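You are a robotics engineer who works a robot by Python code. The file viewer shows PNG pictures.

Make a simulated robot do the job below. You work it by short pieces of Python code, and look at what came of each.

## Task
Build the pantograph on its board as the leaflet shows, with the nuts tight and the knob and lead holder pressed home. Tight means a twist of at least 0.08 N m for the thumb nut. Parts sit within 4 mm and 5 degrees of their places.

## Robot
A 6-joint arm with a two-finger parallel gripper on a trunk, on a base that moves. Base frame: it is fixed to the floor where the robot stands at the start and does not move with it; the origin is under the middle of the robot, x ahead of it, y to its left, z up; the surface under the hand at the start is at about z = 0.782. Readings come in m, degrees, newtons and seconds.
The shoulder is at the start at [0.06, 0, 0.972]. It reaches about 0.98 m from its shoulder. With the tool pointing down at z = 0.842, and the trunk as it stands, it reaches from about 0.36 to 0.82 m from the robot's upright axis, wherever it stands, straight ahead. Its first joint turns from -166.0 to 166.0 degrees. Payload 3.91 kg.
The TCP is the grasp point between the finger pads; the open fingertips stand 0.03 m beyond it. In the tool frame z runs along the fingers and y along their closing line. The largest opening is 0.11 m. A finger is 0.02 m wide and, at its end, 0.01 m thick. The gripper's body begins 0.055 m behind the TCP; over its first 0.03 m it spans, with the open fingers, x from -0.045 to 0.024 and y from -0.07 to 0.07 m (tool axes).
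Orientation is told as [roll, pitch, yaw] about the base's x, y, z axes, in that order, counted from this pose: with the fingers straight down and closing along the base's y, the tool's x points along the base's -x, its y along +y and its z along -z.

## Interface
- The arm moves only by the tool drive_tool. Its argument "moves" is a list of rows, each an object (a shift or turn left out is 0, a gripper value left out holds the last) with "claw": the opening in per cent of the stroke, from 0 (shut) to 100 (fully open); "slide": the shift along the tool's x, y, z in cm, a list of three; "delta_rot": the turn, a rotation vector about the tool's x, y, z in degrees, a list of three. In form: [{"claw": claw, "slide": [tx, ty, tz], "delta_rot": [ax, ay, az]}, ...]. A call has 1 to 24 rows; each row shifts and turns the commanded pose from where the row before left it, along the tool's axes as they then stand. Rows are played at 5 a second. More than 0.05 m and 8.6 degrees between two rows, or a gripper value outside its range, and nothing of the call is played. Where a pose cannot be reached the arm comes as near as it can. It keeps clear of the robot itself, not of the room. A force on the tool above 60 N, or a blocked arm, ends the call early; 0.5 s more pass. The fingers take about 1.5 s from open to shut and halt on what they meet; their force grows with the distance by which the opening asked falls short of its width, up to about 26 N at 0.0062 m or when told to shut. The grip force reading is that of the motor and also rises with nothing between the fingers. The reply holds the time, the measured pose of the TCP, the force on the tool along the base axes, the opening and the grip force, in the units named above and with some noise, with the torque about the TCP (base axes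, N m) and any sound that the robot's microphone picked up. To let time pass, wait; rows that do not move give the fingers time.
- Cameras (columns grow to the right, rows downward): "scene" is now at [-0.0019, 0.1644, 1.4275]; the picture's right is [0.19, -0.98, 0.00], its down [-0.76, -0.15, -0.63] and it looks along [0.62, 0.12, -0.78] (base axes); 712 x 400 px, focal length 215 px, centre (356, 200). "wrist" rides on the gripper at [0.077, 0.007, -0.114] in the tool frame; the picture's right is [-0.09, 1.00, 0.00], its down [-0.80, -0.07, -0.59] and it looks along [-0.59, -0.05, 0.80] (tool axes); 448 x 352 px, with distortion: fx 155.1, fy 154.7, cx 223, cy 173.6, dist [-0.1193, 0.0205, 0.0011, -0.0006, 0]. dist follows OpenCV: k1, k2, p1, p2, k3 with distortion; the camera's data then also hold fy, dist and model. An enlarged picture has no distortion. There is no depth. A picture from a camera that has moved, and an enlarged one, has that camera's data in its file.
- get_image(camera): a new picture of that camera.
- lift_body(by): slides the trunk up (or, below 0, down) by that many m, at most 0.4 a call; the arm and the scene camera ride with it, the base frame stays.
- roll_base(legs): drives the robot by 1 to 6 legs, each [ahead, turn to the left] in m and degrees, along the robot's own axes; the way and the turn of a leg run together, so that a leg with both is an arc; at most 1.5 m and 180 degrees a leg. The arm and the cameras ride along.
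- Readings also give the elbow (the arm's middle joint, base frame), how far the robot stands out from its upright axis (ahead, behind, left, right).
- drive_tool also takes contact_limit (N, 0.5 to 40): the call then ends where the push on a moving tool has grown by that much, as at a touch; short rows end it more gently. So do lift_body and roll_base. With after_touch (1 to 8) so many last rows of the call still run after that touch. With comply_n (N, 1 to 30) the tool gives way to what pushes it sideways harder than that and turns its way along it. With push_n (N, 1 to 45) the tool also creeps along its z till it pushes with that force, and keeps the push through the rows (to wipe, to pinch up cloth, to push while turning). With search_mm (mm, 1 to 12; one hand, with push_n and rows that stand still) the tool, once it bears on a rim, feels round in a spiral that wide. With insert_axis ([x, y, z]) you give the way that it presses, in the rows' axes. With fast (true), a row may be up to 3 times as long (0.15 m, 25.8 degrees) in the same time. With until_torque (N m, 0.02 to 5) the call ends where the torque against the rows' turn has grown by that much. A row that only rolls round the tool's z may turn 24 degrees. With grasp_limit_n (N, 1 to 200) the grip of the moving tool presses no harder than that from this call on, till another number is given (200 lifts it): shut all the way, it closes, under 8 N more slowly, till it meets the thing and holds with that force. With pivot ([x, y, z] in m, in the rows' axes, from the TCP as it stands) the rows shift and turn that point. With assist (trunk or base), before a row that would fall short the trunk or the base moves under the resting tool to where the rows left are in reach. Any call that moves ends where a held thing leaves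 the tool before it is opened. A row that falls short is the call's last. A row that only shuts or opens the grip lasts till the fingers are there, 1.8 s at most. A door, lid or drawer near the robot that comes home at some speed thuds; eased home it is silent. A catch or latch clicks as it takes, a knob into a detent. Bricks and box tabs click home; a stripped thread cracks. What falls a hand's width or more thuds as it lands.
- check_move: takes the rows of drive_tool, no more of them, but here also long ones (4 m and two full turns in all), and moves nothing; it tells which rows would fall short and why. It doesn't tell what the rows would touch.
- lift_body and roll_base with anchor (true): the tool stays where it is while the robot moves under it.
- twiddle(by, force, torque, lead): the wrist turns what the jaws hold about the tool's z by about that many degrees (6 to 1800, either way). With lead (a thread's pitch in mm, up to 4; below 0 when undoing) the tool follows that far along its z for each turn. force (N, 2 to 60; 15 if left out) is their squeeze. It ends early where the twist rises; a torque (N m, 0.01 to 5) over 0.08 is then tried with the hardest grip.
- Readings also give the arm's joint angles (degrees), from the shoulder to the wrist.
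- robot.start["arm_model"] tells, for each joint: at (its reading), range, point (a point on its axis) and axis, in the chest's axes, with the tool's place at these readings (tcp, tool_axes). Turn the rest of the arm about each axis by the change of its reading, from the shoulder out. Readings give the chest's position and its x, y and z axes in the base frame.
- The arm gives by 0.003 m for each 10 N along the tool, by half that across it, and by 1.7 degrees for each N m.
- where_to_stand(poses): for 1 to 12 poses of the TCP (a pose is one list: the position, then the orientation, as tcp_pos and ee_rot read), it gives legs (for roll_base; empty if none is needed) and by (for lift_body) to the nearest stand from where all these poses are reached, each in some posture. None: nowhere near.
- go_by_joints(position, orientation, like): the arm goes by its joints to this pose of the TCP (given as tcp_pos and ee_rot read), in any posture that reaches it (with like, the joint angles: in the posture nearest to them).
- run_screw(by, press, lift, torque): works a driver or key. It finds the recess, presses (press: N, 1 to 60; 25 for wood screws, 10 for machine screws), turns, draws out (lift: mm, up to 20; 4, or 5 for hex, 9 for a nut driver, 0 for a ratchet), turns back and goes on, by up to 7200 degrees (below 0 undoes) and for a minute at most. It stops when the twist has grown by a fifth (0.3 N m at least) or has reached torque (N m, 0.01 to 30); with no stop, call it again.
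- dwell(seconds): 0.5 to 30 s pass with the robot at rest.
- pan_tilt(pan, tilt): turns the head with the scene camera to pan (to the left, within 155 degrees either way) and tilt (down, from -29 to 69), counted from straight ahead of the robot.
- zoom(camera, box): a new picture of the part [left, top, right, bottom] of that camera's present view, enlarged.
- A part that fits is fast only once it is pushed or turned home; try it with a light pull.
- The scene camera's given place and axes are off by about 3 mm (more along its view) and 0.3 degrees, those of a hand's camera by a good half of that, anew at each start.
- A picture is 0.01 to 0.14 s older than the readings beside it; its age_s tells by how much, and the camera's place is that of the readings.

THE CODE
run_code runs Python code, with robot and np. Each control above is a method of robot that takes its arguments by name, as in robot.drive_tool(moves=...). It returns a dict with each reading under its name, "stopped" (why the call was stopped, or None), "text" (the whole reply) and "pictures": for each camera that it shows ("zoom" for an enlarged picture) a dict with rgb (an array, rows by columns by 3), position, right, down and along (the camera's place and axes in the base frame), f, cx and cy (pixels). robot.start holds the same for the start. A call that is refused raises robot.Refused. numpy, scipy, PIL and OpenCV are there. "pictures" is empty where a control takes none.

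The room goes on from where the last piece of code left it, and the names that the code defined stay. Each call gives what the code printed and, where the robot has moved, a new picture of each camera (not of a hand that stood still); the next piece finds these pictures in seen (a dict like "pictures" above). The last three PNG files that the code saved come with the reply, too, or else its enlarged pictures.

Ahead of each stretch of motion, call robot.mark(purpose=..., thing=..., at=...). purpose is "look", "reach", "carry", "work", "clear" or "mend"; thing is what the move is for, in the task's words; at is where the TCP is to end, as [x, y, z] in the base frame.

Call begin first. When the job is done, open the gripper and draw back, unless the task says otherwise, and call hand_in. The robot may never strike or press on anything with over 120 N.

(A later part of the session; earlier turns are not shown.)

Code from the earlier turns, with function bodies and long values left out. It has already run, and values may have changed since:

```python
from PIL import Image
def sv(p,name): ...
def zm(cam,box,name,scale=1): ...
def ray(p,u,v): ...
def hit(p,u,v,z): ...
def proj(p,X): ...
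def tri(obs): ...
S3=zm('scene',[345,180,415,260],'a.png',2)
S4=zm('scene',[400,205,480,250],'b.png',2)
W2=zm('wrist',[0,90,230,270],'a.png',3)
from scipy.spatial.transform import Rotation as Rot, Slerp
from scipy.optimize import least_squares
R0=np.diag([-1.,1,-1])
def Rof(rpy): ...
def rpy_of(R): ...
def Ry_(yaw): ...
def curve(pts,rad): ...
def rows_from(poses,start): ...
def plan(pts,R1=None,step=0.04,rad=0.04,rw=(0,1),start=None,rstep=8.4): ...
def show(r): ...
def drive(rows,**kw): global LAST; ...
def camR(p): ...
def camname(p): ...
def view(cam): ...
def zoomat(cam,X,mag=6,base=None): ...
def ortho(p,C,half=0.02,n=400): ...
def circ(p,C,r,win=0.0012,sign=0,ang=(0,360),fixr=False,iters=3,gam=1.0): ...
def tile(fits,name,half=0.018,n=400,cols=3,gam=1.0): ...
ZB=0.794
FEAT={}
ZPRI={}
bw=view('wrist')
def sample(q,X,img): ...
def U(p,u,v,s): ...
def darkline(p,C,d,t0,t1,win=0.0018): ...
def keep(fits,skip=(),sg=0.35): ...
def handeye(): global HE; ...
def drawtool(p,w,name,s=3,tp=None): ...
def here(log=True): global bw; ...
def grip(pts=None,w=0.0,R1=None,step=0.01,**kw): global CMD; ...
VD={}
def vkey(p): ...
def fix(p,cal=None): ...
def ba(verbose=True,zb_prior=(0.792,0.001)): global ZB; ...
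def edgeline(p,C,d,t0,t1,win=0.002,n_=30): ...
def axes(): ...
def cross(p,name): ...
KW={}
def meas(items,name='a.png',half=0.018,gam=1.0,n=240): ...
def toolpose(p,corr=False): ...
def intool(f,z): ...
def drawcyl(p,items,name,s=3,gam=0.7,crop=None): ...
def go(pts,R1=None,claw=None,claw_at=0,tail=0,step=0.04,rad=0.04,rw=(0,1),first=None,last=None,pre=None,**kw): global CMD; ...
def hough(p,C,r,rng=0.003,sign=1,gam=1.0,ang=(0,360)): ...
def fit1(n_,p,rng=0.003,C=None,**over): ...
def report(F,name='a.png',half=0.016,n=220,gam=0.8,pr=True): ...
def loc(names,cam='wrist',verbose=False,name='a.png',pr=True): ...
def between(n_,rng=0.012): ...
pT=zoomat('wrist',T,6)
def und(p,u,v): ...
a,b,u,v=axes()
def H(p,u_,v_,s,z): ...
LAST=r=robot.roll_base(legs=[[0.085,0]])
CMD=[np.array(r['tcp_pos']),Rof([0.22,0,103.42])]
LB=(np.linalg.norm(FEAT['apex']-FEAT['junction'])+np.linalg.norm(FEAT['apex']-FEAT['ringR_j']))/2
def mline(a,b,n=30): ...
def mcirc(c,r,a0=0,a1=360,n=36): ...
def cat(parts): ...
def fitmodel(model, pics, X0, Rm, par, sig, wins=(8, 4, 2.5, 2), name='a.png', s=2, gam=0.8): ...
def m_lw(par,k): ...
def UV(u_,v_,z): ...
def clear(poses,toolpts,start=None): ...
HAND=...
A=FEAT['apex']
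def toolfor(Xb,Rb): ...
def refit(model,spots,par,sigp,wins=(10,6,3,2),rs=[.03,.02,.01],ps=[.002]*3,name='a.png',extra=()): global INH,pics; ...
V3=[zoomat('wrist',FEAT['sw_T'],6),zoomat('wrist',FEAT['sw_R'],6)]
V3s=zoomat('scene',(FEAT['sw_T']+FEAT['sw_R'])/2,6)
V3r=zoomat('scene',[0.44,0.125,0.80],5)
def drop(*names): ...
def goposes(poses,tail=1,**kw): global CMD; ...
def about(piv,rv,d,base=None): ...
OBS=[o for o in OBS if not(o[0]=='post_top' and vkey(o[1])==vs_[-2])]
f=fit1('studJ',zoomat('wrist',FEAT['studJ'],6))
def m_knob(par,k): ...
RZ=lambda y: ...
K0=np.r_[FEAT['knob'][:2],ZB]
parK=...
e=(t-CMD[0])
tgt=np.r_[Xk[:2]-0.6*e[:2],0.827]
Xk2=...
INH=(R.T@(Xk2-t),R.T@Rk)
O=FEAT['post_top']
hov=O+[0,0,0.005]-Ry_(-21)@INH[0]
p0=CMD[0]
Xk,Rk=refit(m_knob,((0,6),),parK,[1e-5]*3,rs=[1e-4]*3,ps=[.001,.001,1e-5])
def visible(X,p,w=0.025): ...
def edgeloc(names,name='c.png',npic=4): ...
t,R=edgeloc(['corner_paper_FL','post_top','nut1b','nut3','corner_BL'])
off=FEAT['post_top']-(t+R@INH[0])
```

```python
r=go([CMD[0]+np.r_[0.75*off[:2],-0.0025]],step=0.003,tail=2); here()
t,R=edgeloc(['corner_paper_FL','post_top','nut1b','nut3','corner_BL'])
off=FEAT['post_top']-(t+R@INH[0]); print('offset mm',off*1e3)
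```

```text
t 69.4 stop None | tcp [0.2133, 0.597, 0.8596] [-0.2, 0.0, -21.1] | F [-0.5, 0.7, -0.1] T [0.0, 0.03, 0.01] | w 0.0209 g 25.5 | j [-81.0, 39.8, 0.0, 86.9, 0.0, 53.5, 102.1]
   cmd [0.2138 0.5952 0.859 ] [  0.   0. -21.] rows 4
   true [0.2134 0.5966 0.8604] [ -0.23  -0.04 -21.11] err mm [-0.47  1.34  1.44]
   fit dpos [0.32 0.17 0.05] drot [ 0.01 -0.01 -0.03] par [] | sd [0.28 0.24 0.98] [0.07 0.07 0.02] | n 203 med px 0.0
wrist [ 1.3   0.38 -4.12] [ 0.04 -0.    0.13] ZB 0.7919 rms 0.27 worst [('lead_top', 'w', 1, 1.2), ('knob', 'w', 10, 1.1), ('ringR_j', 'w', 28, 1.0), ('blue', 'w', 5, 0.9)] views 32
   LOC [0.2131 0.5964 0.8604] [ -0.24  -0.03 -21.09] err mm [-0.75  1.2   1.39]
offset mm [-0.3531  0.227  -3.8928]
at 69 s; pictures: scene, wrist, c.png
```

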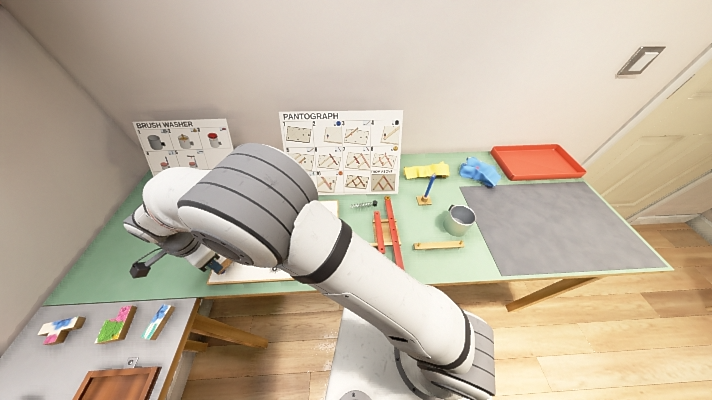

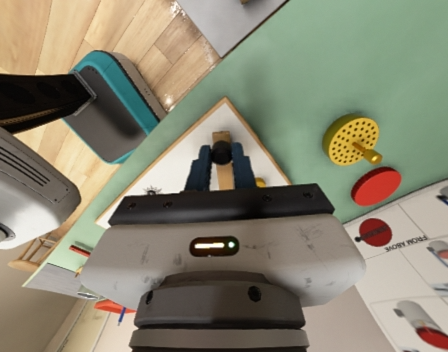

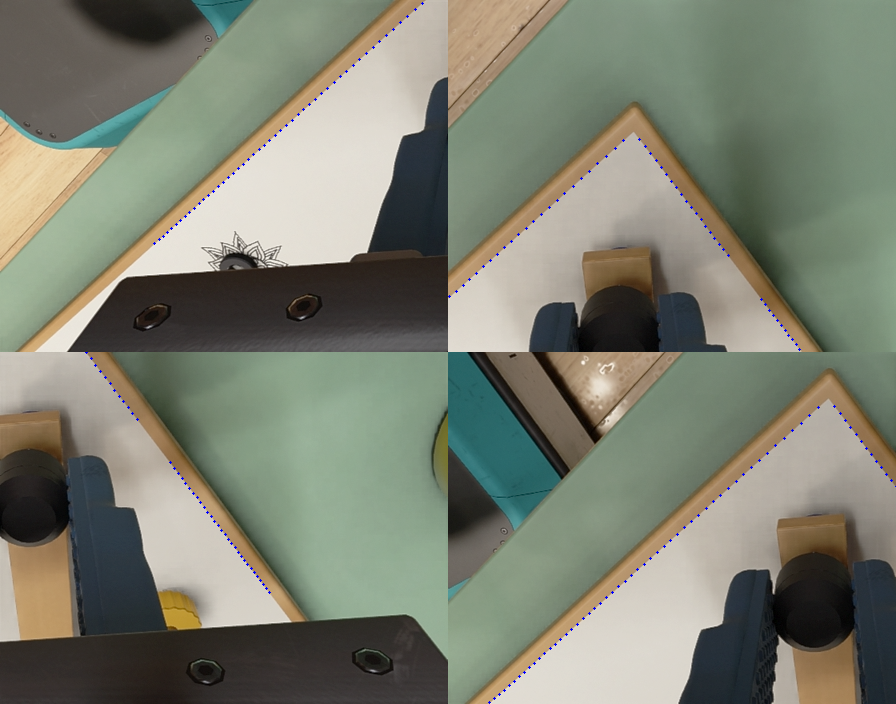

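```python
robot.mark(purpose='work',thing='knob, pressed home on the post',at=[0.2128,0.5966,0.846])
r=go([CMD[0]+[-0.0002,0.0001,-0.016]],step=0.0025,tail=0,contact_limit=6); here(); print(r['text'])
```

```text
t 71.0 stop stopped in row 5: the force on the tool changed by as much as was asked; the commanded pose now lies on the row's line, as far along as the tool got | tcp [0.2147, 0.5955, 0.8562] [-0.2, 0.0, -21.1] | F [-0.8, 0.3, 0.1] T [0.03, 0.03, -0.02] | w 0.0209 g 25.7 | j [-80.9, 39.9, 0.0, 87.2, 0.1, 53.0, 102.0]
   cmd [0.2138 0.5952 0.8562] [  0.   0. -21.] rows 9
   true [0.2139 0.5954 0.8558] [ -0.13  -0.   -21.05] err mm [ 0.11  0.21 -0.36]
time_s: 71.0
tcp_pos: [0.2147, 0.5955, 0.8562]
ee_rot: [-0.2, 0.0, -21.1]
contact_force: [-0.8, 0.3, 0.1]
ft_torque: [0.03, 0.03, -0.02]
width: 0.0209
grasp_force: 25.7
joint angles: [-80.9, 39.9, 0.0, 87.2, 0.1, 53.0, 102.0]
elbow: [0.1657, 0.2801, 1.2528]
joints allow a turn about the tool's z of: [70.0, -270.0]
trunk travel left (down, up): [-0.397, 0.213]
robot x, y, heading: [0.0586, 0.0001, 0.3]
stands out: [0.26, 0.26, 0.657, 0.263]
chest position: [0.0594, -0.0006, 0.971]
chest axes: [[1.0, -0.0001, 0.0001], [0.0001, 1.0, -0.0002], [-0.0001, 0.0002, 1.0]]
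head pan, tilt: [10.8, 51.1]
stops so far: 1
stopped in row 5: the force on the tool changed by as much as was asked; the commanded pose now lies on the row's line, as far along as the tool got
at 71 s; pictures: scene, wrist
```

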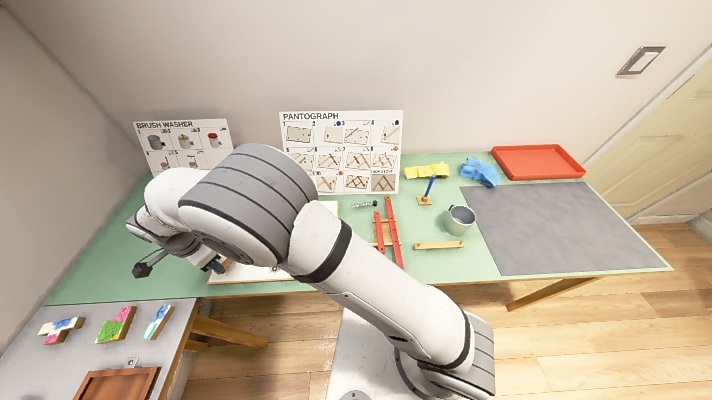

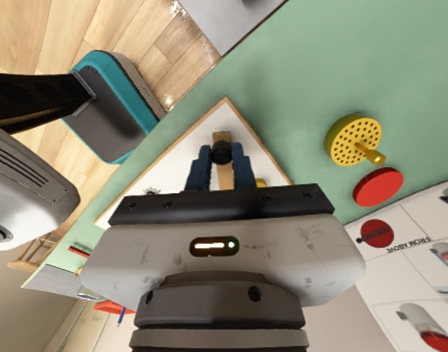

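```python
t,R=edgeloc(['corner_paper_FL','post_top','nut1b','nut3','corner_BL'])
Xk,Rk=refit(m_knob,((0,6),),parK,[1e-5]*3,rs=[1e-4]*3,ps=[.001,.001,1e-5])
off=FEAT['post_top']-Xk; print('offset mm',off*1e3)
assert np.linalg.norm(off[:2])<0.003
tgt=CMD[0]+np.r_[off[:2],0.0004]
r=go([tgt+[0,0,-0.013]],pre=[tgt,tgt,tgt],step=0.0025,contact_limit=6); here(); print(r['text'][-250:])
```

```text
fit dpos [-0.16  0.13 -0.04] drot [-0.    0.    0.02] par [] | sd [0.28 0.23 0.98] [0.07 0.07 0.02] | n 200 med px 0.0
wrist [ 1.31  0.38 -4.13] [ 0.04 -0.    0.13] ZB 0.7919 rms 0.27 worst [('lead_top', 'w', 1, 1.2), ('knob', 'w', 10, 1.1), ('ringR_j', 'w', 28, 1.0), ('blue', 'w', 5, 0.9)] views 33
   LOC [0.2141 0.5953 0.8559] [ -0.13  -0.   -21.06] err mm [ 0.24  0.07 -0.33]
   fit dpos [-0.01  0.01  0.  ] drot [-0.  0.  0.] par [10.9  15.59 10.96] | sd [0.03 0.03 0.01] [0.01 0.01 0.01] | n 60 med px 0.21
   in hand [0.0001 0.0001 0.0341] [ 0.28 -0.05  0.07] | world [0.214  0.5953 0.8217] [  0.16  -0.05 -21.  ]
offset mm [-1.3183  1.2766  0.5861]
t 73.5 stop stopped in row 10: the force on the tool changed by as much as was asked; the commanded pose now lies on the row's line, as far along as the tool got | tcp [0.213, 0.5969, 0.8474] [-0.3, -0.1, -21.1] | F [0.5, -2.8, 2.1] T [-0.01, 0.02, 0.02] | w 0.0209 g 25.6 | j [-81.1, 40.9, 0.0, 87.1, 0.0, 52.3, 102.1]
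   cmd [0.2125 0.5965 0.8474] [  0.   0. -21.] rows 10
   true [0.212  0.5965 0.8461] [ -0.26  -0.04 -21.2 ] err mm [-0.48 -0.03 -1.29]
[0.0001, 1.0, 0.0002], [0.0, -0.0002, 1.0]]
head pan, tilt: [10.8, 51.1]
heard: snap
stops so far: 1
stopped in row 10: the force on the tool changed by as much as was asked; the commanded pose now lies on the row's line, as far along as the tool got
at 73 s; pictures: scene, wrist, c.png, a.png
```

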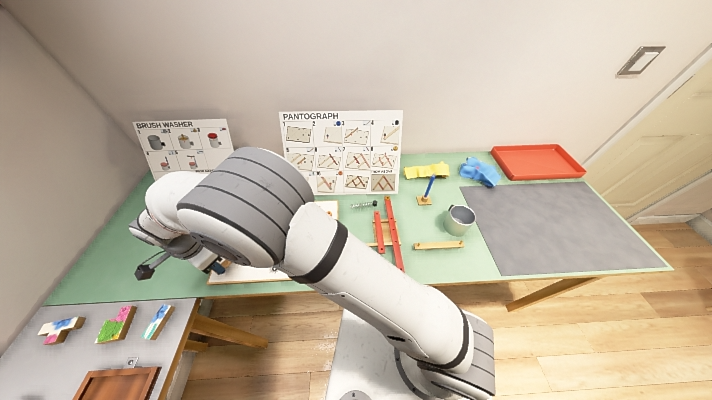

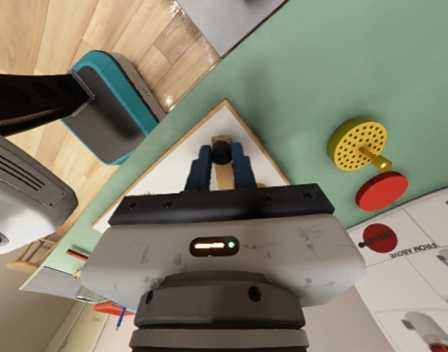

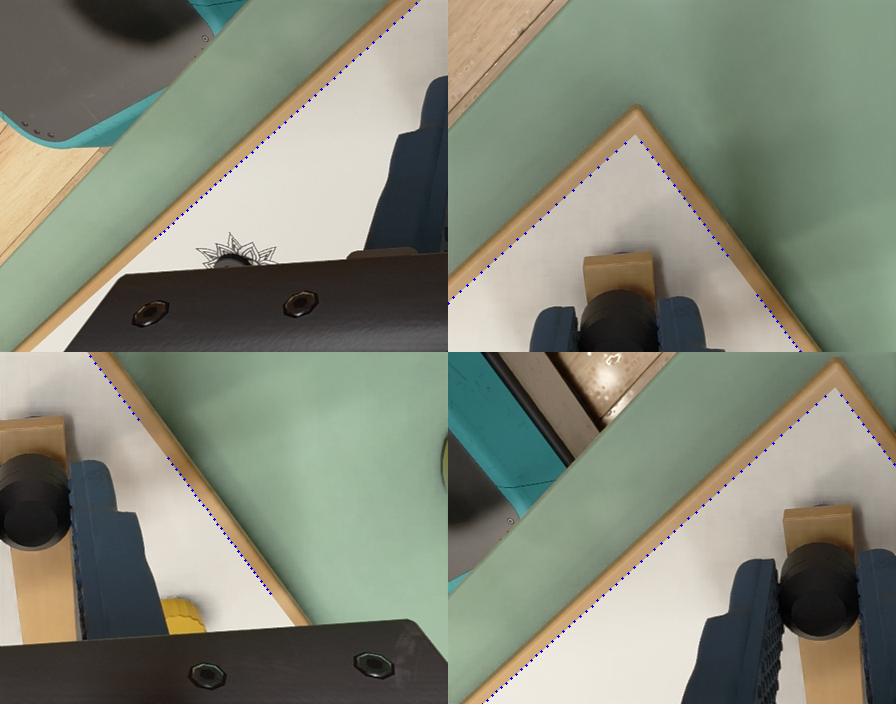

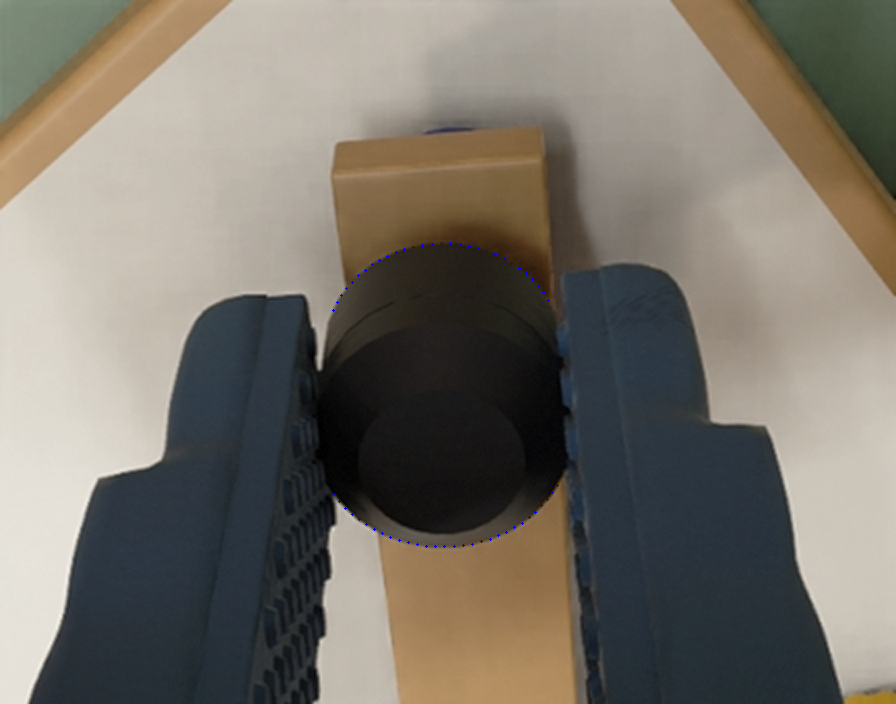

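```python
def show(r):
    ex=[l for l in r['text'].split('\n') if l.split(':')[0] not in('time_s','tcp_pos','ee_rot','contact_force','ft_torque','width','grasp_force','joint angles','elbow','trunk travel left (down, up)','robot x, y, heading','stands out','chest position','chest axes','head pan, tilt','stops so far',"joints allow a turn about the tool's z of")]
    print('t',r['time_s'],'| tcp',r['tcp_pos'],r['ee_rot'],'| F',r['contact_force'],'T',r['ft_torque'],'| w',r['width'],'g',r['grasp_force'],'| j',r['joint angles'],ex)
Z=lambda n:[{'slide':[0,0,0]} for _ in range(n)]
r=drive(Z(6),push_n=18)
r=drive([{'slide':[0,0,-0.1]} for _ in range(7)],contact_limit=21)
```

```text
t 74.8 | tcp [0.213, 0.5969, 0.8473] [-0.1, 0.1, -21.2] | F [0.9, -6.0, 18.2] T [-0.15, 0.06, -0.02] | w 0.0209 g 25.8 | j [-81.1, 41.0, 0.0, 87.0, 0.0, 52.1, 102.2] ['mean force: [0.74, -4.51, 15.0]']
t 76.5 | tcp [0.213, 0.597, 0.8473] [-0.3, -0.1, -21.2] | F [0.1, -5.9, 2.5] T [0.0, 0.01, -0.01] | w 0.0209 g 26.2 | j [-81.1, 41.0, 0.0, 87.0, 0.0, 52.4, 102.2] []
at 77 s; pictures: scene, wrist
```

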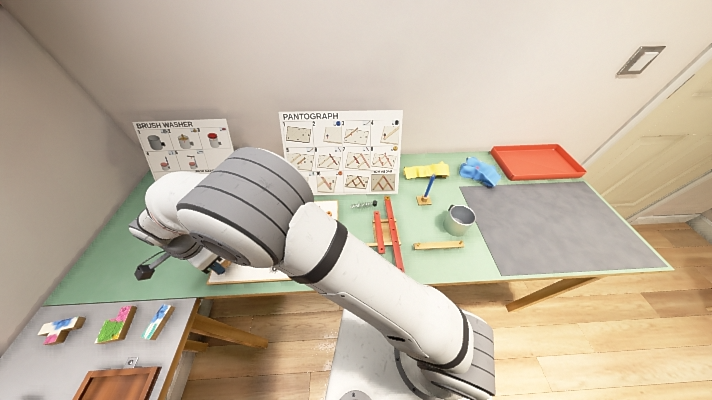

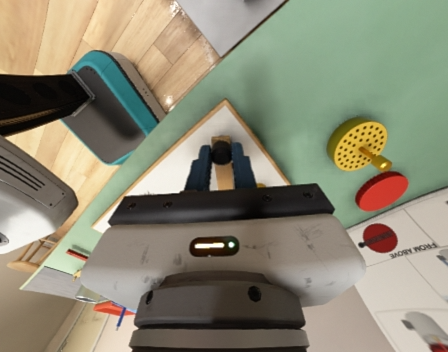

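```python
r=drive([{'slide':[0,0,-0.1]} for _ in range(3)]+Z(3),contact_limit=7)
```

```text
t 77.9 | tcp [0.2131, 0.5969, 0.8473] [-0.1, 0.0, -21.0] | F [0.6, -2.5, -2.7] T [0.09, -0.02, 0.01] | w 0.0209 g 25.8 | j [-81.1, 40.8, 0.0, 87.3, 0.0, 52.1, 102.2] ['mean force: [0.75, -2.99, -2.93]']
at 78 s; pictures: scene, wrist
```

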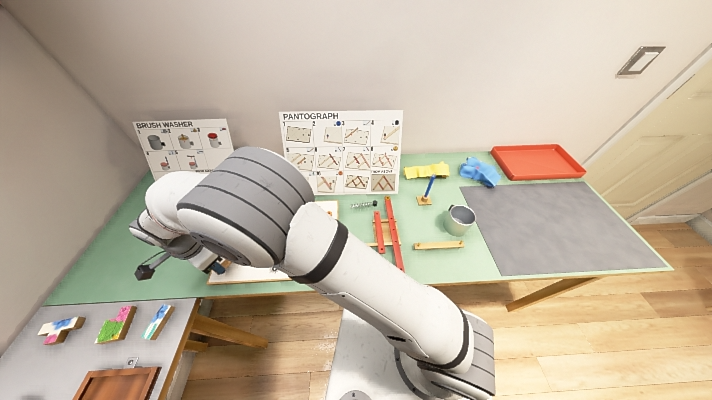

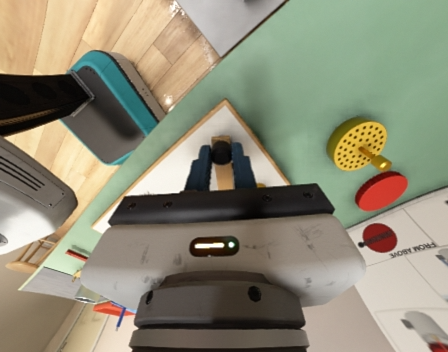

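```python
for k in('sw_T','sw_R'): KW[k]=dict(r=0.002,sign=0)
Fs=[fit1('sw_T',V3[0],0.004),fit1('sw_R',V3[1],0.004)]+[fit1(k,p,0.002) for p in(S4,V3s) for k in('sw_T','sw_R')]
for k,(uu,vv) in {'lr_bush':(804,63),'lr_x2':(839,253),'lr_mid':(860,354),'lr_x1':(882,464),'lr_A':(932,711),'sr_far':(701,210),'sr_near':(750,529)}.items():
    FEAT[k]=H(S3,uu,vv,2,0.80); KW[k]=dict(r=0.0036,sign=1)
print(tri([(fix(S3),932/2,711/2),(fix(W2),922/3,209/3)]),tri([(fix(S3),750/2,529/2),(fix(W2),1052/3,289/3)]),tri([(fix(S3),701/2,210/2),(fix(W2),1148/3,458/3)]))
Fr=[fit1(k,p,0.003) for p in(S3,V3r) for k in('lr_x2','lr_mid','lr_x1','lr_A','sr_far','sr_near')]
report(Fs+Fr,half=0.012)
AM=robot.start['arm_model']
def fk(q,chest):
    R=np.eye(3); p=np.zeros(3)
    for i in range(7):
        ax=np.array(AM['axis'][i]); 
        if not ax.any(): continue
        Q=Rot.from_rotvec(ax/np.linalg.norm(ax)*np.radians(q[i]-AM['at'][i])).as_matrix(); c=np.array(AM['point'][i]); p=p+R@(c-Q@c); R=R@Q
    return np.array(chest)+p+R@AM['tcp'],R@np.array(AM['tool_axes']).T
def ik(p,R,chest=None):
    chest=np.array(LAST['chest position'] if chest is None else chest); az=np.degrees(np.arctan2(p[1]-chest[1],p[0]-chest[0]-0.06)); y=rpy_of(R)[2]
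    def res(q): a_,b_=fk(q,chest); return np.r_[(a_-p)*10,Rot.from_matrix(b_.T@R).as_rotvec(),q[2]]
    return least_squares(res,[-az,25,0,120,0,35,(az-y+180)%360-180]).x.round(1)
def chk(p,R):
    rows=rows_from([(CMD[0]+[0,0,0.08],CMD[1]),(np.array([0.45,0.3,0.93]),Slerp([0,1],Rot.from_matrix([CMD[1],Ry_(104)]))(0.5).as_matrix()),(p+[0,0,0.1],Ry_(104)),(p+[0,0,0.1],R),(p,R)],CMD); print(p,ik(p,R),robot.check_move(moves=rows)['text'])
sT,sR=FEAT['sw_T'],FEAT['sw_R']
for f in(0.037,0.044,0.067): chk(np.r_[(sT+(sR-sT)*f/LB)[:2],0.821],Ry_(103.7))
m=FEAT['lr_mid']; 
for roll in(0,2,-2): chk(np.r_[(m-v*0.022)[:2],0.822],Rof([roll,0,189.5 if roll==0 else 193]))
chk(np.r_[(FEAT['sr_near']+v*0.098)[:2],0.822],Ry_(13.7))
```

```text
(array([0.3129, 0.0767, 0.8013]), [0.07, 0.07]) (array([0.3672, 0.139 , 0.8014]), [0.17, 0.17]) (array([0.4994, 0.171 , 0.7994]), [0.01, 0.01])
0 sw_T w [0.4017 0.0272 0.818 ] d [1.03 0.3 ] r 1.97 res 0.033
1 sw_R w [ 0.4336 -0.1038  0.818 ] d [1.13 0.09] r 2.01 res 0.019
2 sw_T s [0.4006 0.0265 0.818 ] d [-0.1  -0.42] r 1.96 res 0.035
3 sw_R s [ 0.4323 -0.1045  0.818 ] d [-0.2  -0.67] r 1.94 res 0.017
4 sw_T s [0.4006 0.0265 0.818 ] d [-0.05 -0.37] r 1.96 res 0.035
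5 sw_R s [ 0.4324 -0.1046  0.818 ] d [-0.1  -0.77] r 1.95 res 0.026
6 lr_x2 s [0.4882 0.1188 0.8   ] d [ 0.13 -0.17] r 3.42 res 0.047
7 lr_mid s [0.4444 0.1083 0.8   ] d [-0.4   0.03] r 3.42 res 0.047
8 lr_x1 s [0.4007 0.0977 0.8   ] d [-0.18  0.05] r 3.44 res 0.044
9 lr_A s [0.3134 0.0763 0.8   ] d [-0.12  0.  ] r 3.43 res 0.041
10 sr_far s [0.4985 0.1707 0.8   ] d [-0.28 -0.05] r 3.53 res 0.033
11 sr_near s [0.3675 0.1388 0.8   ] d [-0.22 -0.06] r 3.62 res 0.044
12 lr_x2 s [0.4882 0.1189 0.8   ] d [ 0.19 -0.09] r 3.39 res 0.045
13 lr_mid s [0.4445 0.1083 0.8   ] d [-0.28  0.1 ] r 3.43 res 0.037
14 lr_x1 s [0.4008 0.0977 0.8   ] d [-0.15  0.04] r 3.48 res 0.04
15 lr_A s [0.3134 0.0764 0.8   ] d [-0.08  0.11] r 3.46 res 0.039
16 sr_far s [0.4986 0.1708 0.8   ] d [-0.18  0.08] r 3.56 res 0.039
17 sr_near s [0.3676 0.1389 0.8   ] d [-0.18  0.07] r 3.62 res 0.04
[ 0.4094 -0.009   0.821 ] [   1.8   11.8    0.   146.5   -0.    21.7 -105.5] every row is in reach
[ 0.4111 -0.0158  0.821 ] [   3.1   12.     0.   146.2    0.    21.8 -106.8] every row is in reach
[ 0.4165 -0.0381  0.821 ] [   7.3   12.7   -0.   145.    -0.    22.3 -111. ] every row is in reach
[0.4234 0.1031 0.822 ] [ -18.7   14.5    0.   141.6    0.    23.9 -170.8] every row is in reach
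[0.4234 0.1031 0.822 ] [ -19.9   14.6    0.   141.5   -4.8   24.3 -168.7] every row is in reach
[0.4234 0.1031 0.822 ] [ -17.4   14.5    0.   141.7    4.9   23.8 -180.1] would fall short: row 4, 5 (row 4: joint 6 at its end (1 is at the shoulder); short by 0.002 m and 3.0 degrees; the last pose is in reach with the trunk moved by 0.1 m; with assist the robot looks for a place from which the rows are in reach)
[0.463  0.1619 0.822 ] [-25.2  19.9  -0.  131.8   0.   28.2  11.5] every row is in reach
at 78 s; pictures: scene, wrist, a.png
```

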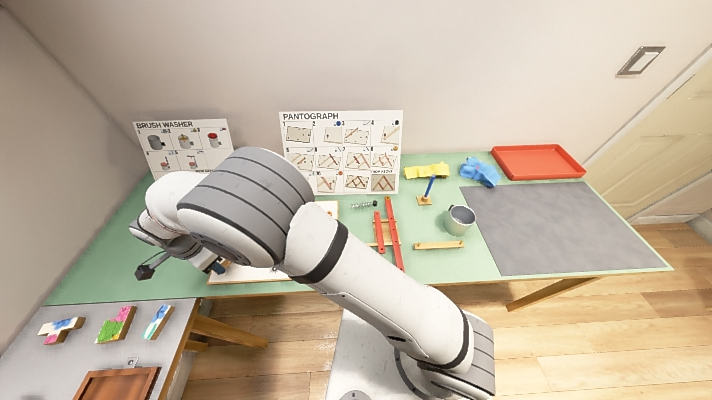

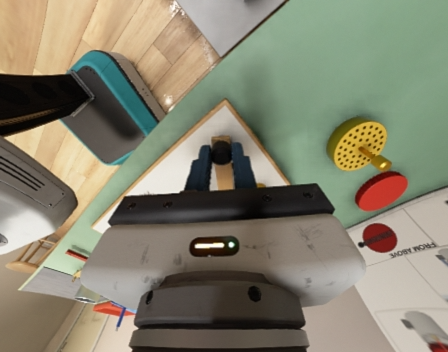

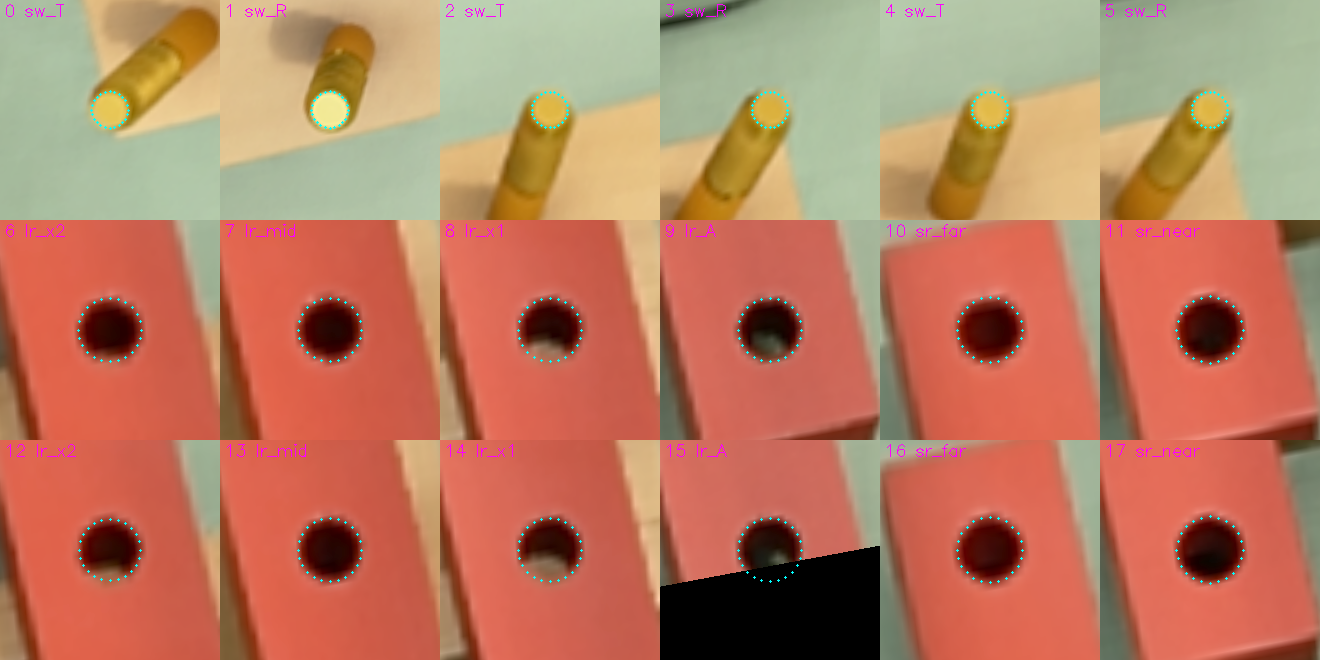

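```python
keep(Fs); keep([f for i,f in enumerate(Fr) if i!=9])
for k in('lr_x2','lr_mid','lr_x1','lr_A','sr_far','sr_near'): ZPRI[k]=(0.008,0.002)
ba(verbose=['sw_T','sw_R'])
robot.mark(purpose='clear',thing='knob',at=[0.213,0.597,0.848])
r=grip(w=0.034); CMD=[np.array([0.2127,0.5968,r['tcp_pos'][2]]),Ry_(-21)]
sT,sR=FEAT['sw_T'],FEAT['sw_R']; d=sT-sR; yaws=np.degrees(np.arctan2(d[1],d[0])); G=np.r_[(sT+(sR-sT)*0.040/LB)[:2],0.8215]; print(yaws,G)
robot.mark(purpose='reach',thing='short wooden bar',at=list(G))
P1=[CMD[0]+[0,0,0.075],[0.45,0.28,0.95],G+[0,0,0.10],G+[0,0,0.024]]
print(clear(plan(P1,yaws,0.047,0.06,(0.06,0.92)),HAND))
r=go(P1,yaws,step=0.047,rad=0.06,rw=(0.06,0.92),tail=2); here()
F,t,R=loc(['sw_T','sw_R'],verbose=['sw_T','sw_R'])
F=loc(['nut1b','nut2b','nut3','nut4c','orangeb','ringR_j','corner_FR','corner_BR','corner_BL','corner_paper_FL','studA','studJ'],'scene',name='b.png')
ia=drawcyl(zoomat('scene',A,6),[(A+[0,0,.0195],0.003,(255,0,0))],None,s=6,crop=300); io=drawcyl(zoomat('scene',O,6),[(np.r_[O[:2],0.8125],0.011,(255,0,0)),(np.r_[O[:2],0.832],0.007,(255,0,0))],None,s=6,crop=300)
Image.fromarray(np.hstack([io,ia])).save('c.png')
```

```text
wrist [ 1.32  0.34 -4.1 ] [0.04 0.   0.13] ZB 0.7919 rms 0.26 worst [('lead_top', 'w', 1, 1.2), ('knob', 'w', 10, 1.1), ('ringR_j', 'w', 28, 1.0), ('blue', 'w', 5, 0.9)] views 35
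  sw_R [ 0.4328 -0.1047  0.8173] h 25.37
  sw_T [0.4008 0.0266 0.8175] h 25.57
t 79.1 | tcp [0.213, 0.5969, 0.8471] [0.0, 0.0, -21.0] | F [0.1, 0.0, 0.7] T [-0.01, -0.01, 0.01] | w 0.0337 g 0.0 | j [-81.1, 40.8, 0.0, 87.4, 0.0, 51.8, 102.2] ['mean force: [0.08, -0.07, 0.01]']
103.67148287382999 [ 0.4103 -0.0124  0.8215]
{'wall': 0.32, 'leaflet': 0.16, 'rod': 0.123, 'cup': 0.061, 'lead': 0.042}
t 83.4 | tcp [0.4096, -0.0129, 0.8462] [-0.1, 0.0, 103.5] | F [0.2, 0.2, 0.1] T [-0.03, 0.02, -0.02] | w 0.0337 g 0.1 | j [2.6, 7.4, 0.0, 145.5, 0.0, 27.2, -106.0] ['mean force: [0.13, 0.02, -0.25]']
   cmd [ 0.4103 -0.0124  0.8455] [  0.       0.     103.6715] rows 21
   true [ 0.4106 -0.0144  0.846 ] [ -0.05   0.05 103.46] err mm [ 0.23 -1.96  0.46]
0 sw_T w [0.4011 0.0264 0.8172] d [0.01 0.  ] r 2.02 res 0.016
1 sw_R w [ 0.4329 -0.1049  0.8171] d [-0. -0.] r 2.03 res 0.016
wrist [ 1.25  0.37 -4.12] [0.04 0.   0.13] ZB 0.7919 rms 0.26 worst [('lead_top', 'w', 1, 1.2), ('knob', 'w', 10, 1.1), ('ringR_j', 'w', 28, 1.0), ('blue', 'w', 5, 0.9)] views 36
  sw_R [ 0.4329 -0.1049  0.8171] h 25.15
  sw_T [0.4011 0.0264 0.8172] h 25.3
   LOC [ 0.4107 -0.0137  0.8461] [ -0.06   0.04 103.48] err mm [ 0.34 -1.27  0.6 ]
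0 nut1b s [0.3058 0.6112 0.8028] d [0.03 0.01] r 3.25 res 0.046
1 nut2b s [0.3515 0.4712 0.8028] d [-0.06 -0.06] r 3.21 res 0.055
2 nut3 s [0.3091 0.3952 0.8028] d [-0.04  0.1 ] r 3.22 res 0.063
3 nut4c s [0.3392 0.3088 0.8029] d [0.03 0.01] r 3.27 res 0.061
4 orangeb s [0.4681 0.3376 0.8028] d [-0.01  0.02] r 4.4 res 0.053
5 ringR_j s [0.3751 0.3973 0.7919] d [-0.01  0.02] r 2.0 res 0.023
6 corner_FR s [0.2638 0.2596 0.7919] d [0.01 0.07] r 2.0 res 0.0
7 corner_BR s [0.5358 0.3256 0.7919] d [ 0.05 -0.18] r 2.0 res 0.0
8 corner_BL s [0.4483 0.6849 0.7919] d [0.1  0.04] r 2.0 res 0.0
9 corner_paper_FL s [0.1764 0.6188 0.7919] d [-0.03  0.07] r 2.0 res 0.0
10 studA s [0.4634 0.4985 0.83  ] d [-0.77  0.25] r 1.96 res 0.066
11 studJ s [0.3376 0.5474 0.8302] d [ 0.03 -0.06] r 2.01 res 0.074
wrist [ 1.25  0.38 -4.13] [0.04 0.   0.13] ZB 0.7919 rms 0.26 worst [('lead_top', 'w', 1, 1.2), ('knob', 'w', 10, 1.1), ('ringR_j', 'w', 28, 1.0), ('blue', 'w', 5, 1.0)] views 37
at 83 s; pictures: scene, wrist, a.png, b.png, c.png
```

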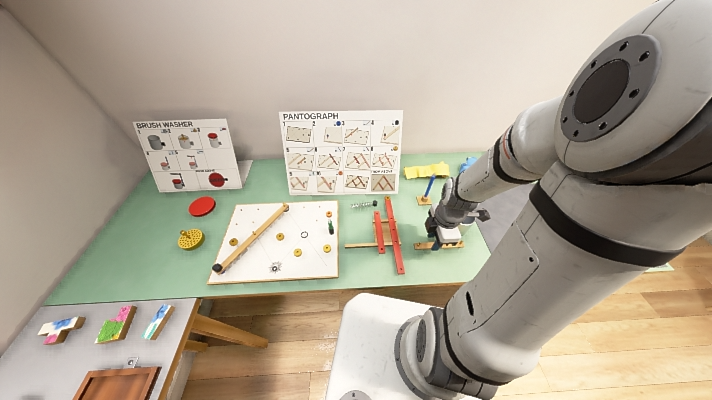

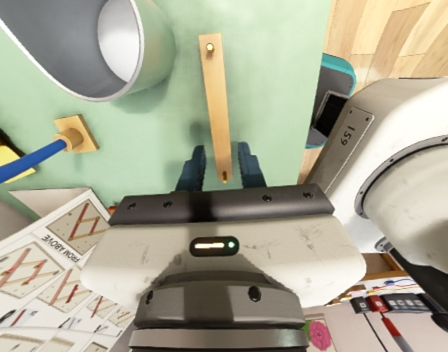

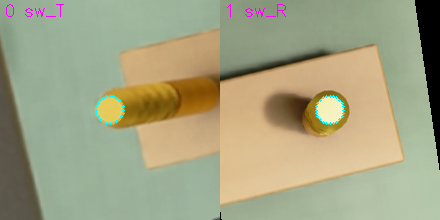

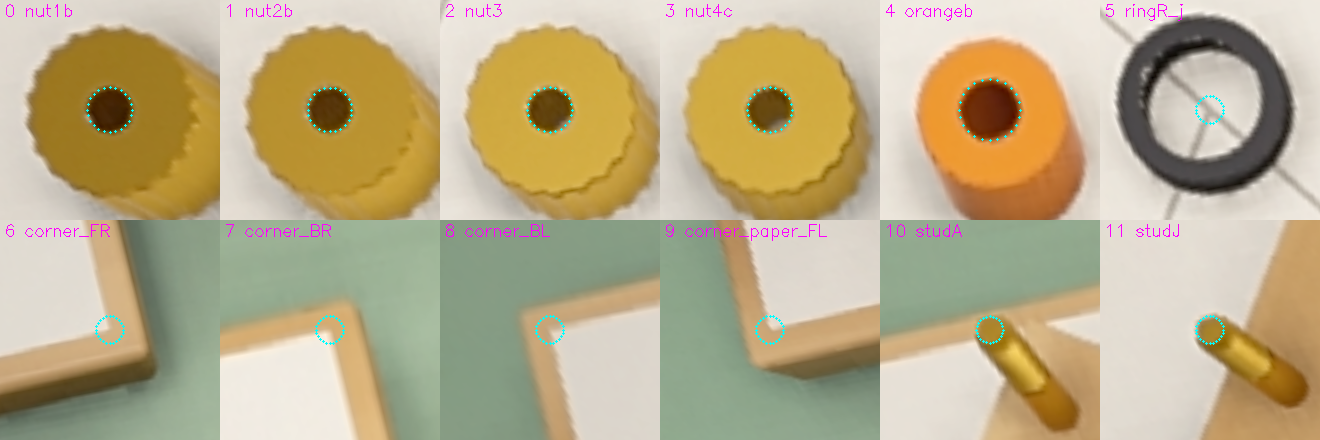

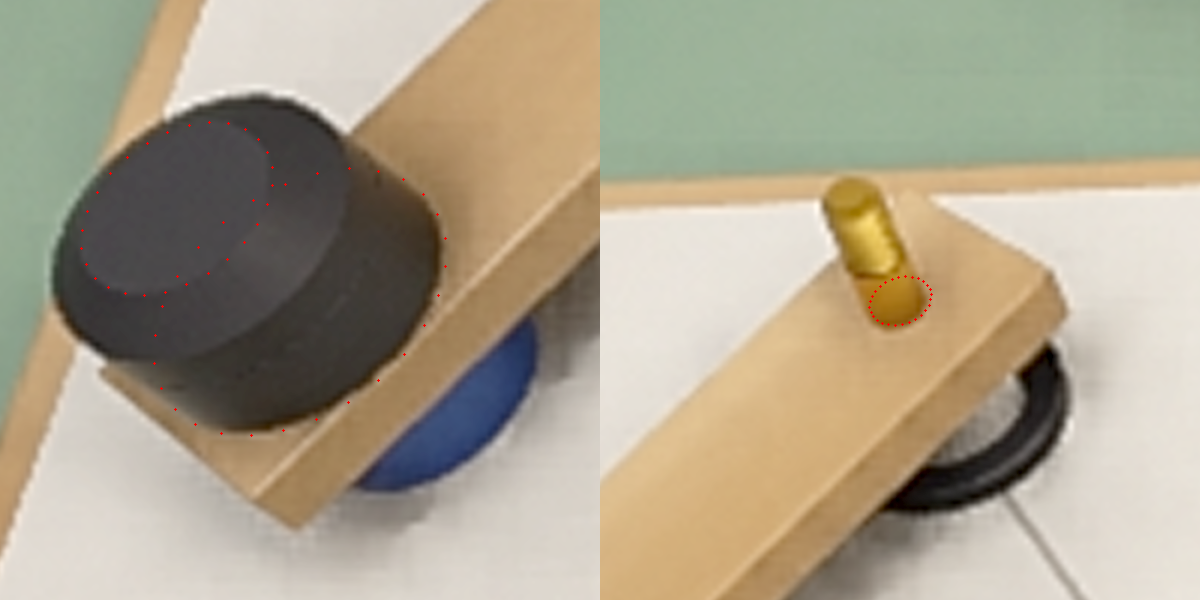

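```python
sT,sR=FEAT['sw_T'],FEAT['sw_R']; G=np.r_[(sT+(sR-sT)*0.039/LB)[:2],0.8212]
r=go([G+[0,0,0.016],G],step=0.008,rad=0.004,tail=1); here()
x,f=between('sw_R',0.008); assert abs(x[1])<0.003 and f['res']<1e-4
r=grip(); here()
def m_sw(par,k):
    W,E,hs,rs=par
    return cat([mcirc([0,0,hs],0.002,n=24),mline([-E,-.008,0],[-E,.008,0],12)]+[mline([a,s*W/2,0],[b,s*W/2,0],n) for s in(-1,1) for a,b,n in[(-0.008,0.080,60),(0.121,0.141,10)]]+[mcirc([LB,0,0],rs,110,250,14),mcirc([LB,0,0.0078],rs,130,230,6)]+[mline([LB,s*rs,0.001],[LB,s*rs,0.008],8) for s in(-1,1)])
parS=[0.0199,0.012,0.0185,0.00295]
t,R=toolpose(bw,True); f=fit1('sw_R',zoomat('wrist',sR,6),0.004); INH=(R.T@(f['C']-[0,0,0.0185]-t),R0.copy())
Xb,Rb=refit(m_sw,((0.008,4),(0.105,4)),parS,[.0001,.0001,.0002,.0001],wins=(7,5,3,2),rs=[.02,.008,.01])
```

```text
t 84.7 | tcp [0.4109, -0.0106, 0.8215] [-0.1, 0.0, 103.5] | F [0.0, 0.0, -0.3] T [-0.02, 0.0, 0.01] | w 0.0337 g 0.0 | j [2.2, 11.6, 0.0, 146.3, -0.1, 22.0, -105.5] []
   cmd [ 0.4103 -0.0116  0.8212] [  0.       0.     103.6715] rows 6
   true [ 0.4105 -0.0098  0.8219] [  0.03   0.01 103.43] err mm [0.24 1.81 0.7 ]
    sw_R in tool mm [95.78  0.72  4.82] res 0.016
t 85.5 | tcp [0.4109, -0.0101, 0.8214] [-0.1, 0.0, 103.5] | F [0.8, 0.6, 0.6] T [-0.02, 0.01, 0.03] | w 0.0188 g 26.6 | j [2.1, 11.7, 0.0, 146.3, -0.1, 22.0, -105.4] ['mean force: [0.09, 0.17, -0.01]']
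   true [ 0.4106 -0.0094  0.8218] [  0.02   0.03 103.42] err mm [0.28 2.28 0.57]
   fit dpos [0.12 0.12 0.06] drot [ 0.42 -0.43 -0.23] par [19.74 12.08 18.5   2.94] | sd [0.04 0.03 0.35] [0.13 0.16 0.02] | n 174 med px 0.22
   in hand [0.0965 0.0003 0.0232] [ 0.43 -0.43 -0.23] | world [ 0.4326 -0.1033  0.7987] [  0.44  -0.4  103.19]
at 86 s; pictures: scene, wrist, a.png
```

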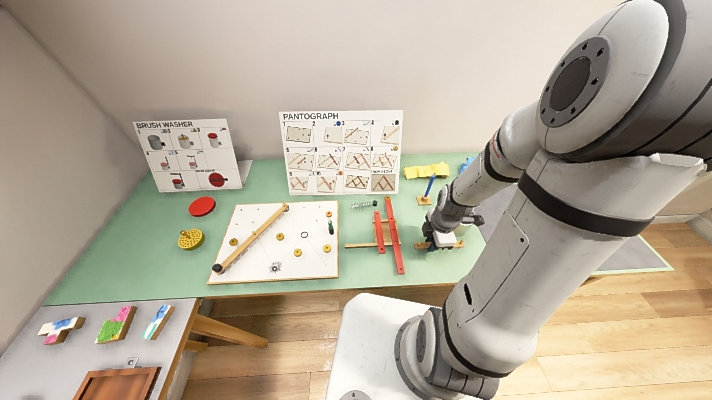

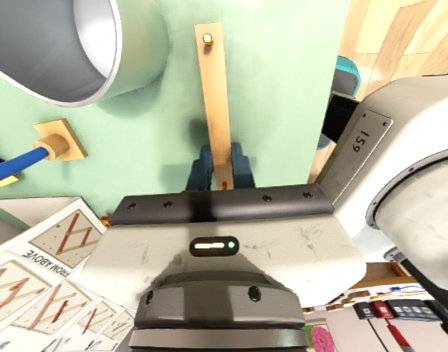

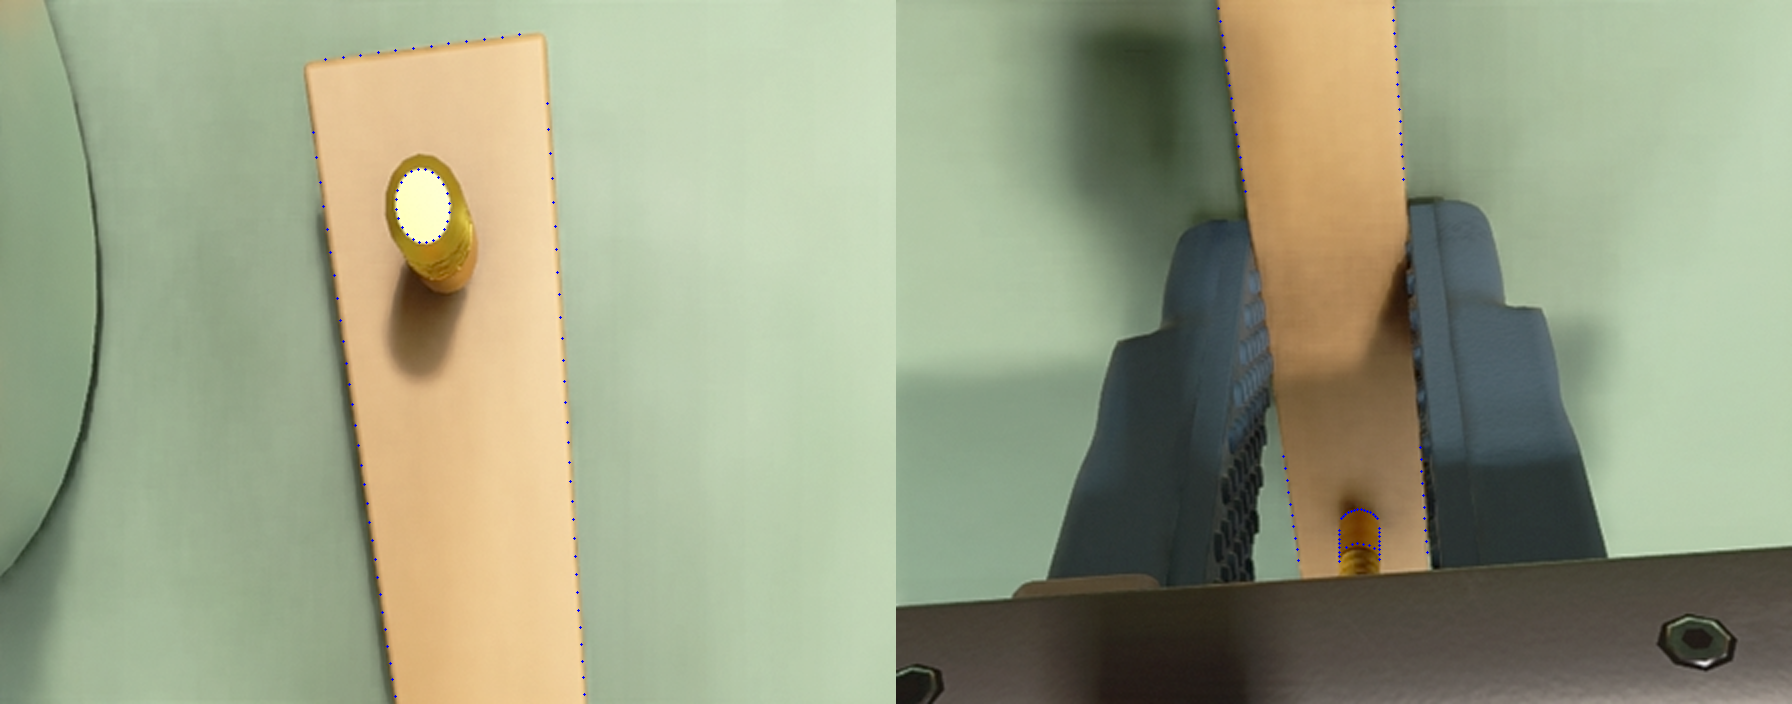

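```python
Rj=FEAT['ringR_j']; T=FEAT['junction']+FEAT['ringR_j']-FEAT['apex']
fT=circ(pT,T+[0,0,0.004],0.00375,0.001,sign=0); print(T,fT['C'],fT['r'])
T=np.r_[(T[:2]+fT['C'][:2])/2,ZB]; d=T-Rj; yT=np.degrees(np.arctan2(d[1],d[0])); print(yT,np.linalg.norm(d))
INH=(INH[0],R0@Rot.from_euler('xyz',[0.2,-0.2,-0.23],degrees=True).as_matrix())
fin,Rf=toolfor(Rj+[0,0,0.0195],RZ(yT)); hov=fin+[0,0,0.010]
robot.mark(purpose='carry',thing='short wooden bar',at=list(fin))
P1=[np.r_[CMD[0][:2],0.945],[0.42,0.22,0.95],np.r_[hov[:2],0.945],hov]
BARS=np.array([[x,y,0.043] for x in np.linspace(-0.05,0.11,18) for y in(-.01,.01)])
print(clear(plan(P1,Rf,0.04,0.05,(0.12,0.88)),np.vstack([HAND,BARS])))
r=go(P1,Rf,step=0.04,rad=0.05,rw=(0.12,0.88),tail=2); here()
F,t,R=loc(['nut1b','nut2b','nut3','nut4c','corner_FR','studJ'],name='b.png')
Xb,Rb=refit(m_sw,((0.008,4),(0.105,4)),parS,[.0001,.0001,.0002,.0001],wins=(7,5,3,2),rs=[.02,.008,.01])
print('R foot off',(Xb-Rb[:,2]*0.0195-Rj)*1e3,'T off',(Xb+Rb@[LB,0,-0.0195]-T)*1e3)
```

```text
[0.2496 0.4464 0.7919] [0.2492 0.4462 0.7959] 0.003743672327321999
158.6744777025069 0.13498608915526045
{'wall': 0.367, 'leaflet': 0.145, 'rod': 0.114, 'cup': 0.017, 'lead': 0.032}
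t 89.8 | tcp [0.283, 0.4325, 0.8434] [-0.2, 0.1, 159.0] | F [0.5, -0.5, -0.6] T [-0.02, 0.03, -0.02] | w 0.0186 g 26.0 | j [-69.3, 25.3, 0.0, 116.6, -0.2, 37.8, -89.6] ['mean force: [0.22, -0.17, -0.66]']
   cmd [0.2852 0.4322 0.8443] [ -0.1992   0.2008 158.9038] rows 21
   true [0.2836 0.4324 0.8446] [ -0.19   0.11 158.95] err mm [-1.52  0.15  0.32]
0 nut1b w [0.3057 0.6111 0.8028] d [-0.01  0.01] r 3.35 res 0.032
1 nut2b w [0.3515 0.4711 0.8029] d [ 0.03 -0.02] r 3.37 res 0.048
2 nut3 w [0.309  0.395  0.8029] d [-0.02  0.  ] r 3.36 res 0.049
3 nut4c w [0.3391 0.3087 0.8029] d [0. 0.] r 3.35 res 0.05
4 corner_FR w [0.2638 0.2596 0.7919] d [0.02 0.2 ] r 2.0 res 0.0
5 studJ w [0.3375 0.5473 0.8303] d [-0.    0.01] r 2.0 res 0.033
wrist [ 1.04  0.3  -4.13] [0.04 0.02 0.12] ZB 0.792 rms 0.27 worst [('lead_top', 'w', 1, 1.2), ('knob', 'w', 10, 1.1), ('nut4c', 'w', 9, 1.1), ('ringR_j', 'w', 28, 1.0)] views 38
   LOC [0.284  0.4329 0.8439] [ -0.17   0.1  158.99] err mm [-1.2   0.69 -0.35]
   fit dpos [-0.06 -0.02  0.11] drot [ 0.89 -0.09 -0.02] par [19.81 12.02 18.55  2.95] | sd [0.04 0.03 0.34] [0.12 0.15 0.02] | n 178 med px 0.22
   in hand [0.0965 0.0003 0.0231] [ 1.09 -0.29 -0.25] | world [0.374  0.3981 0.821 ] [  0.92  -0.2  158.74]
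R foot off [-1.3066  0.5561  9.5784] T off [-1.1212  0.3284 10.0516]
at 90 s; pictures: scene, wrist, b.png, a.png
```

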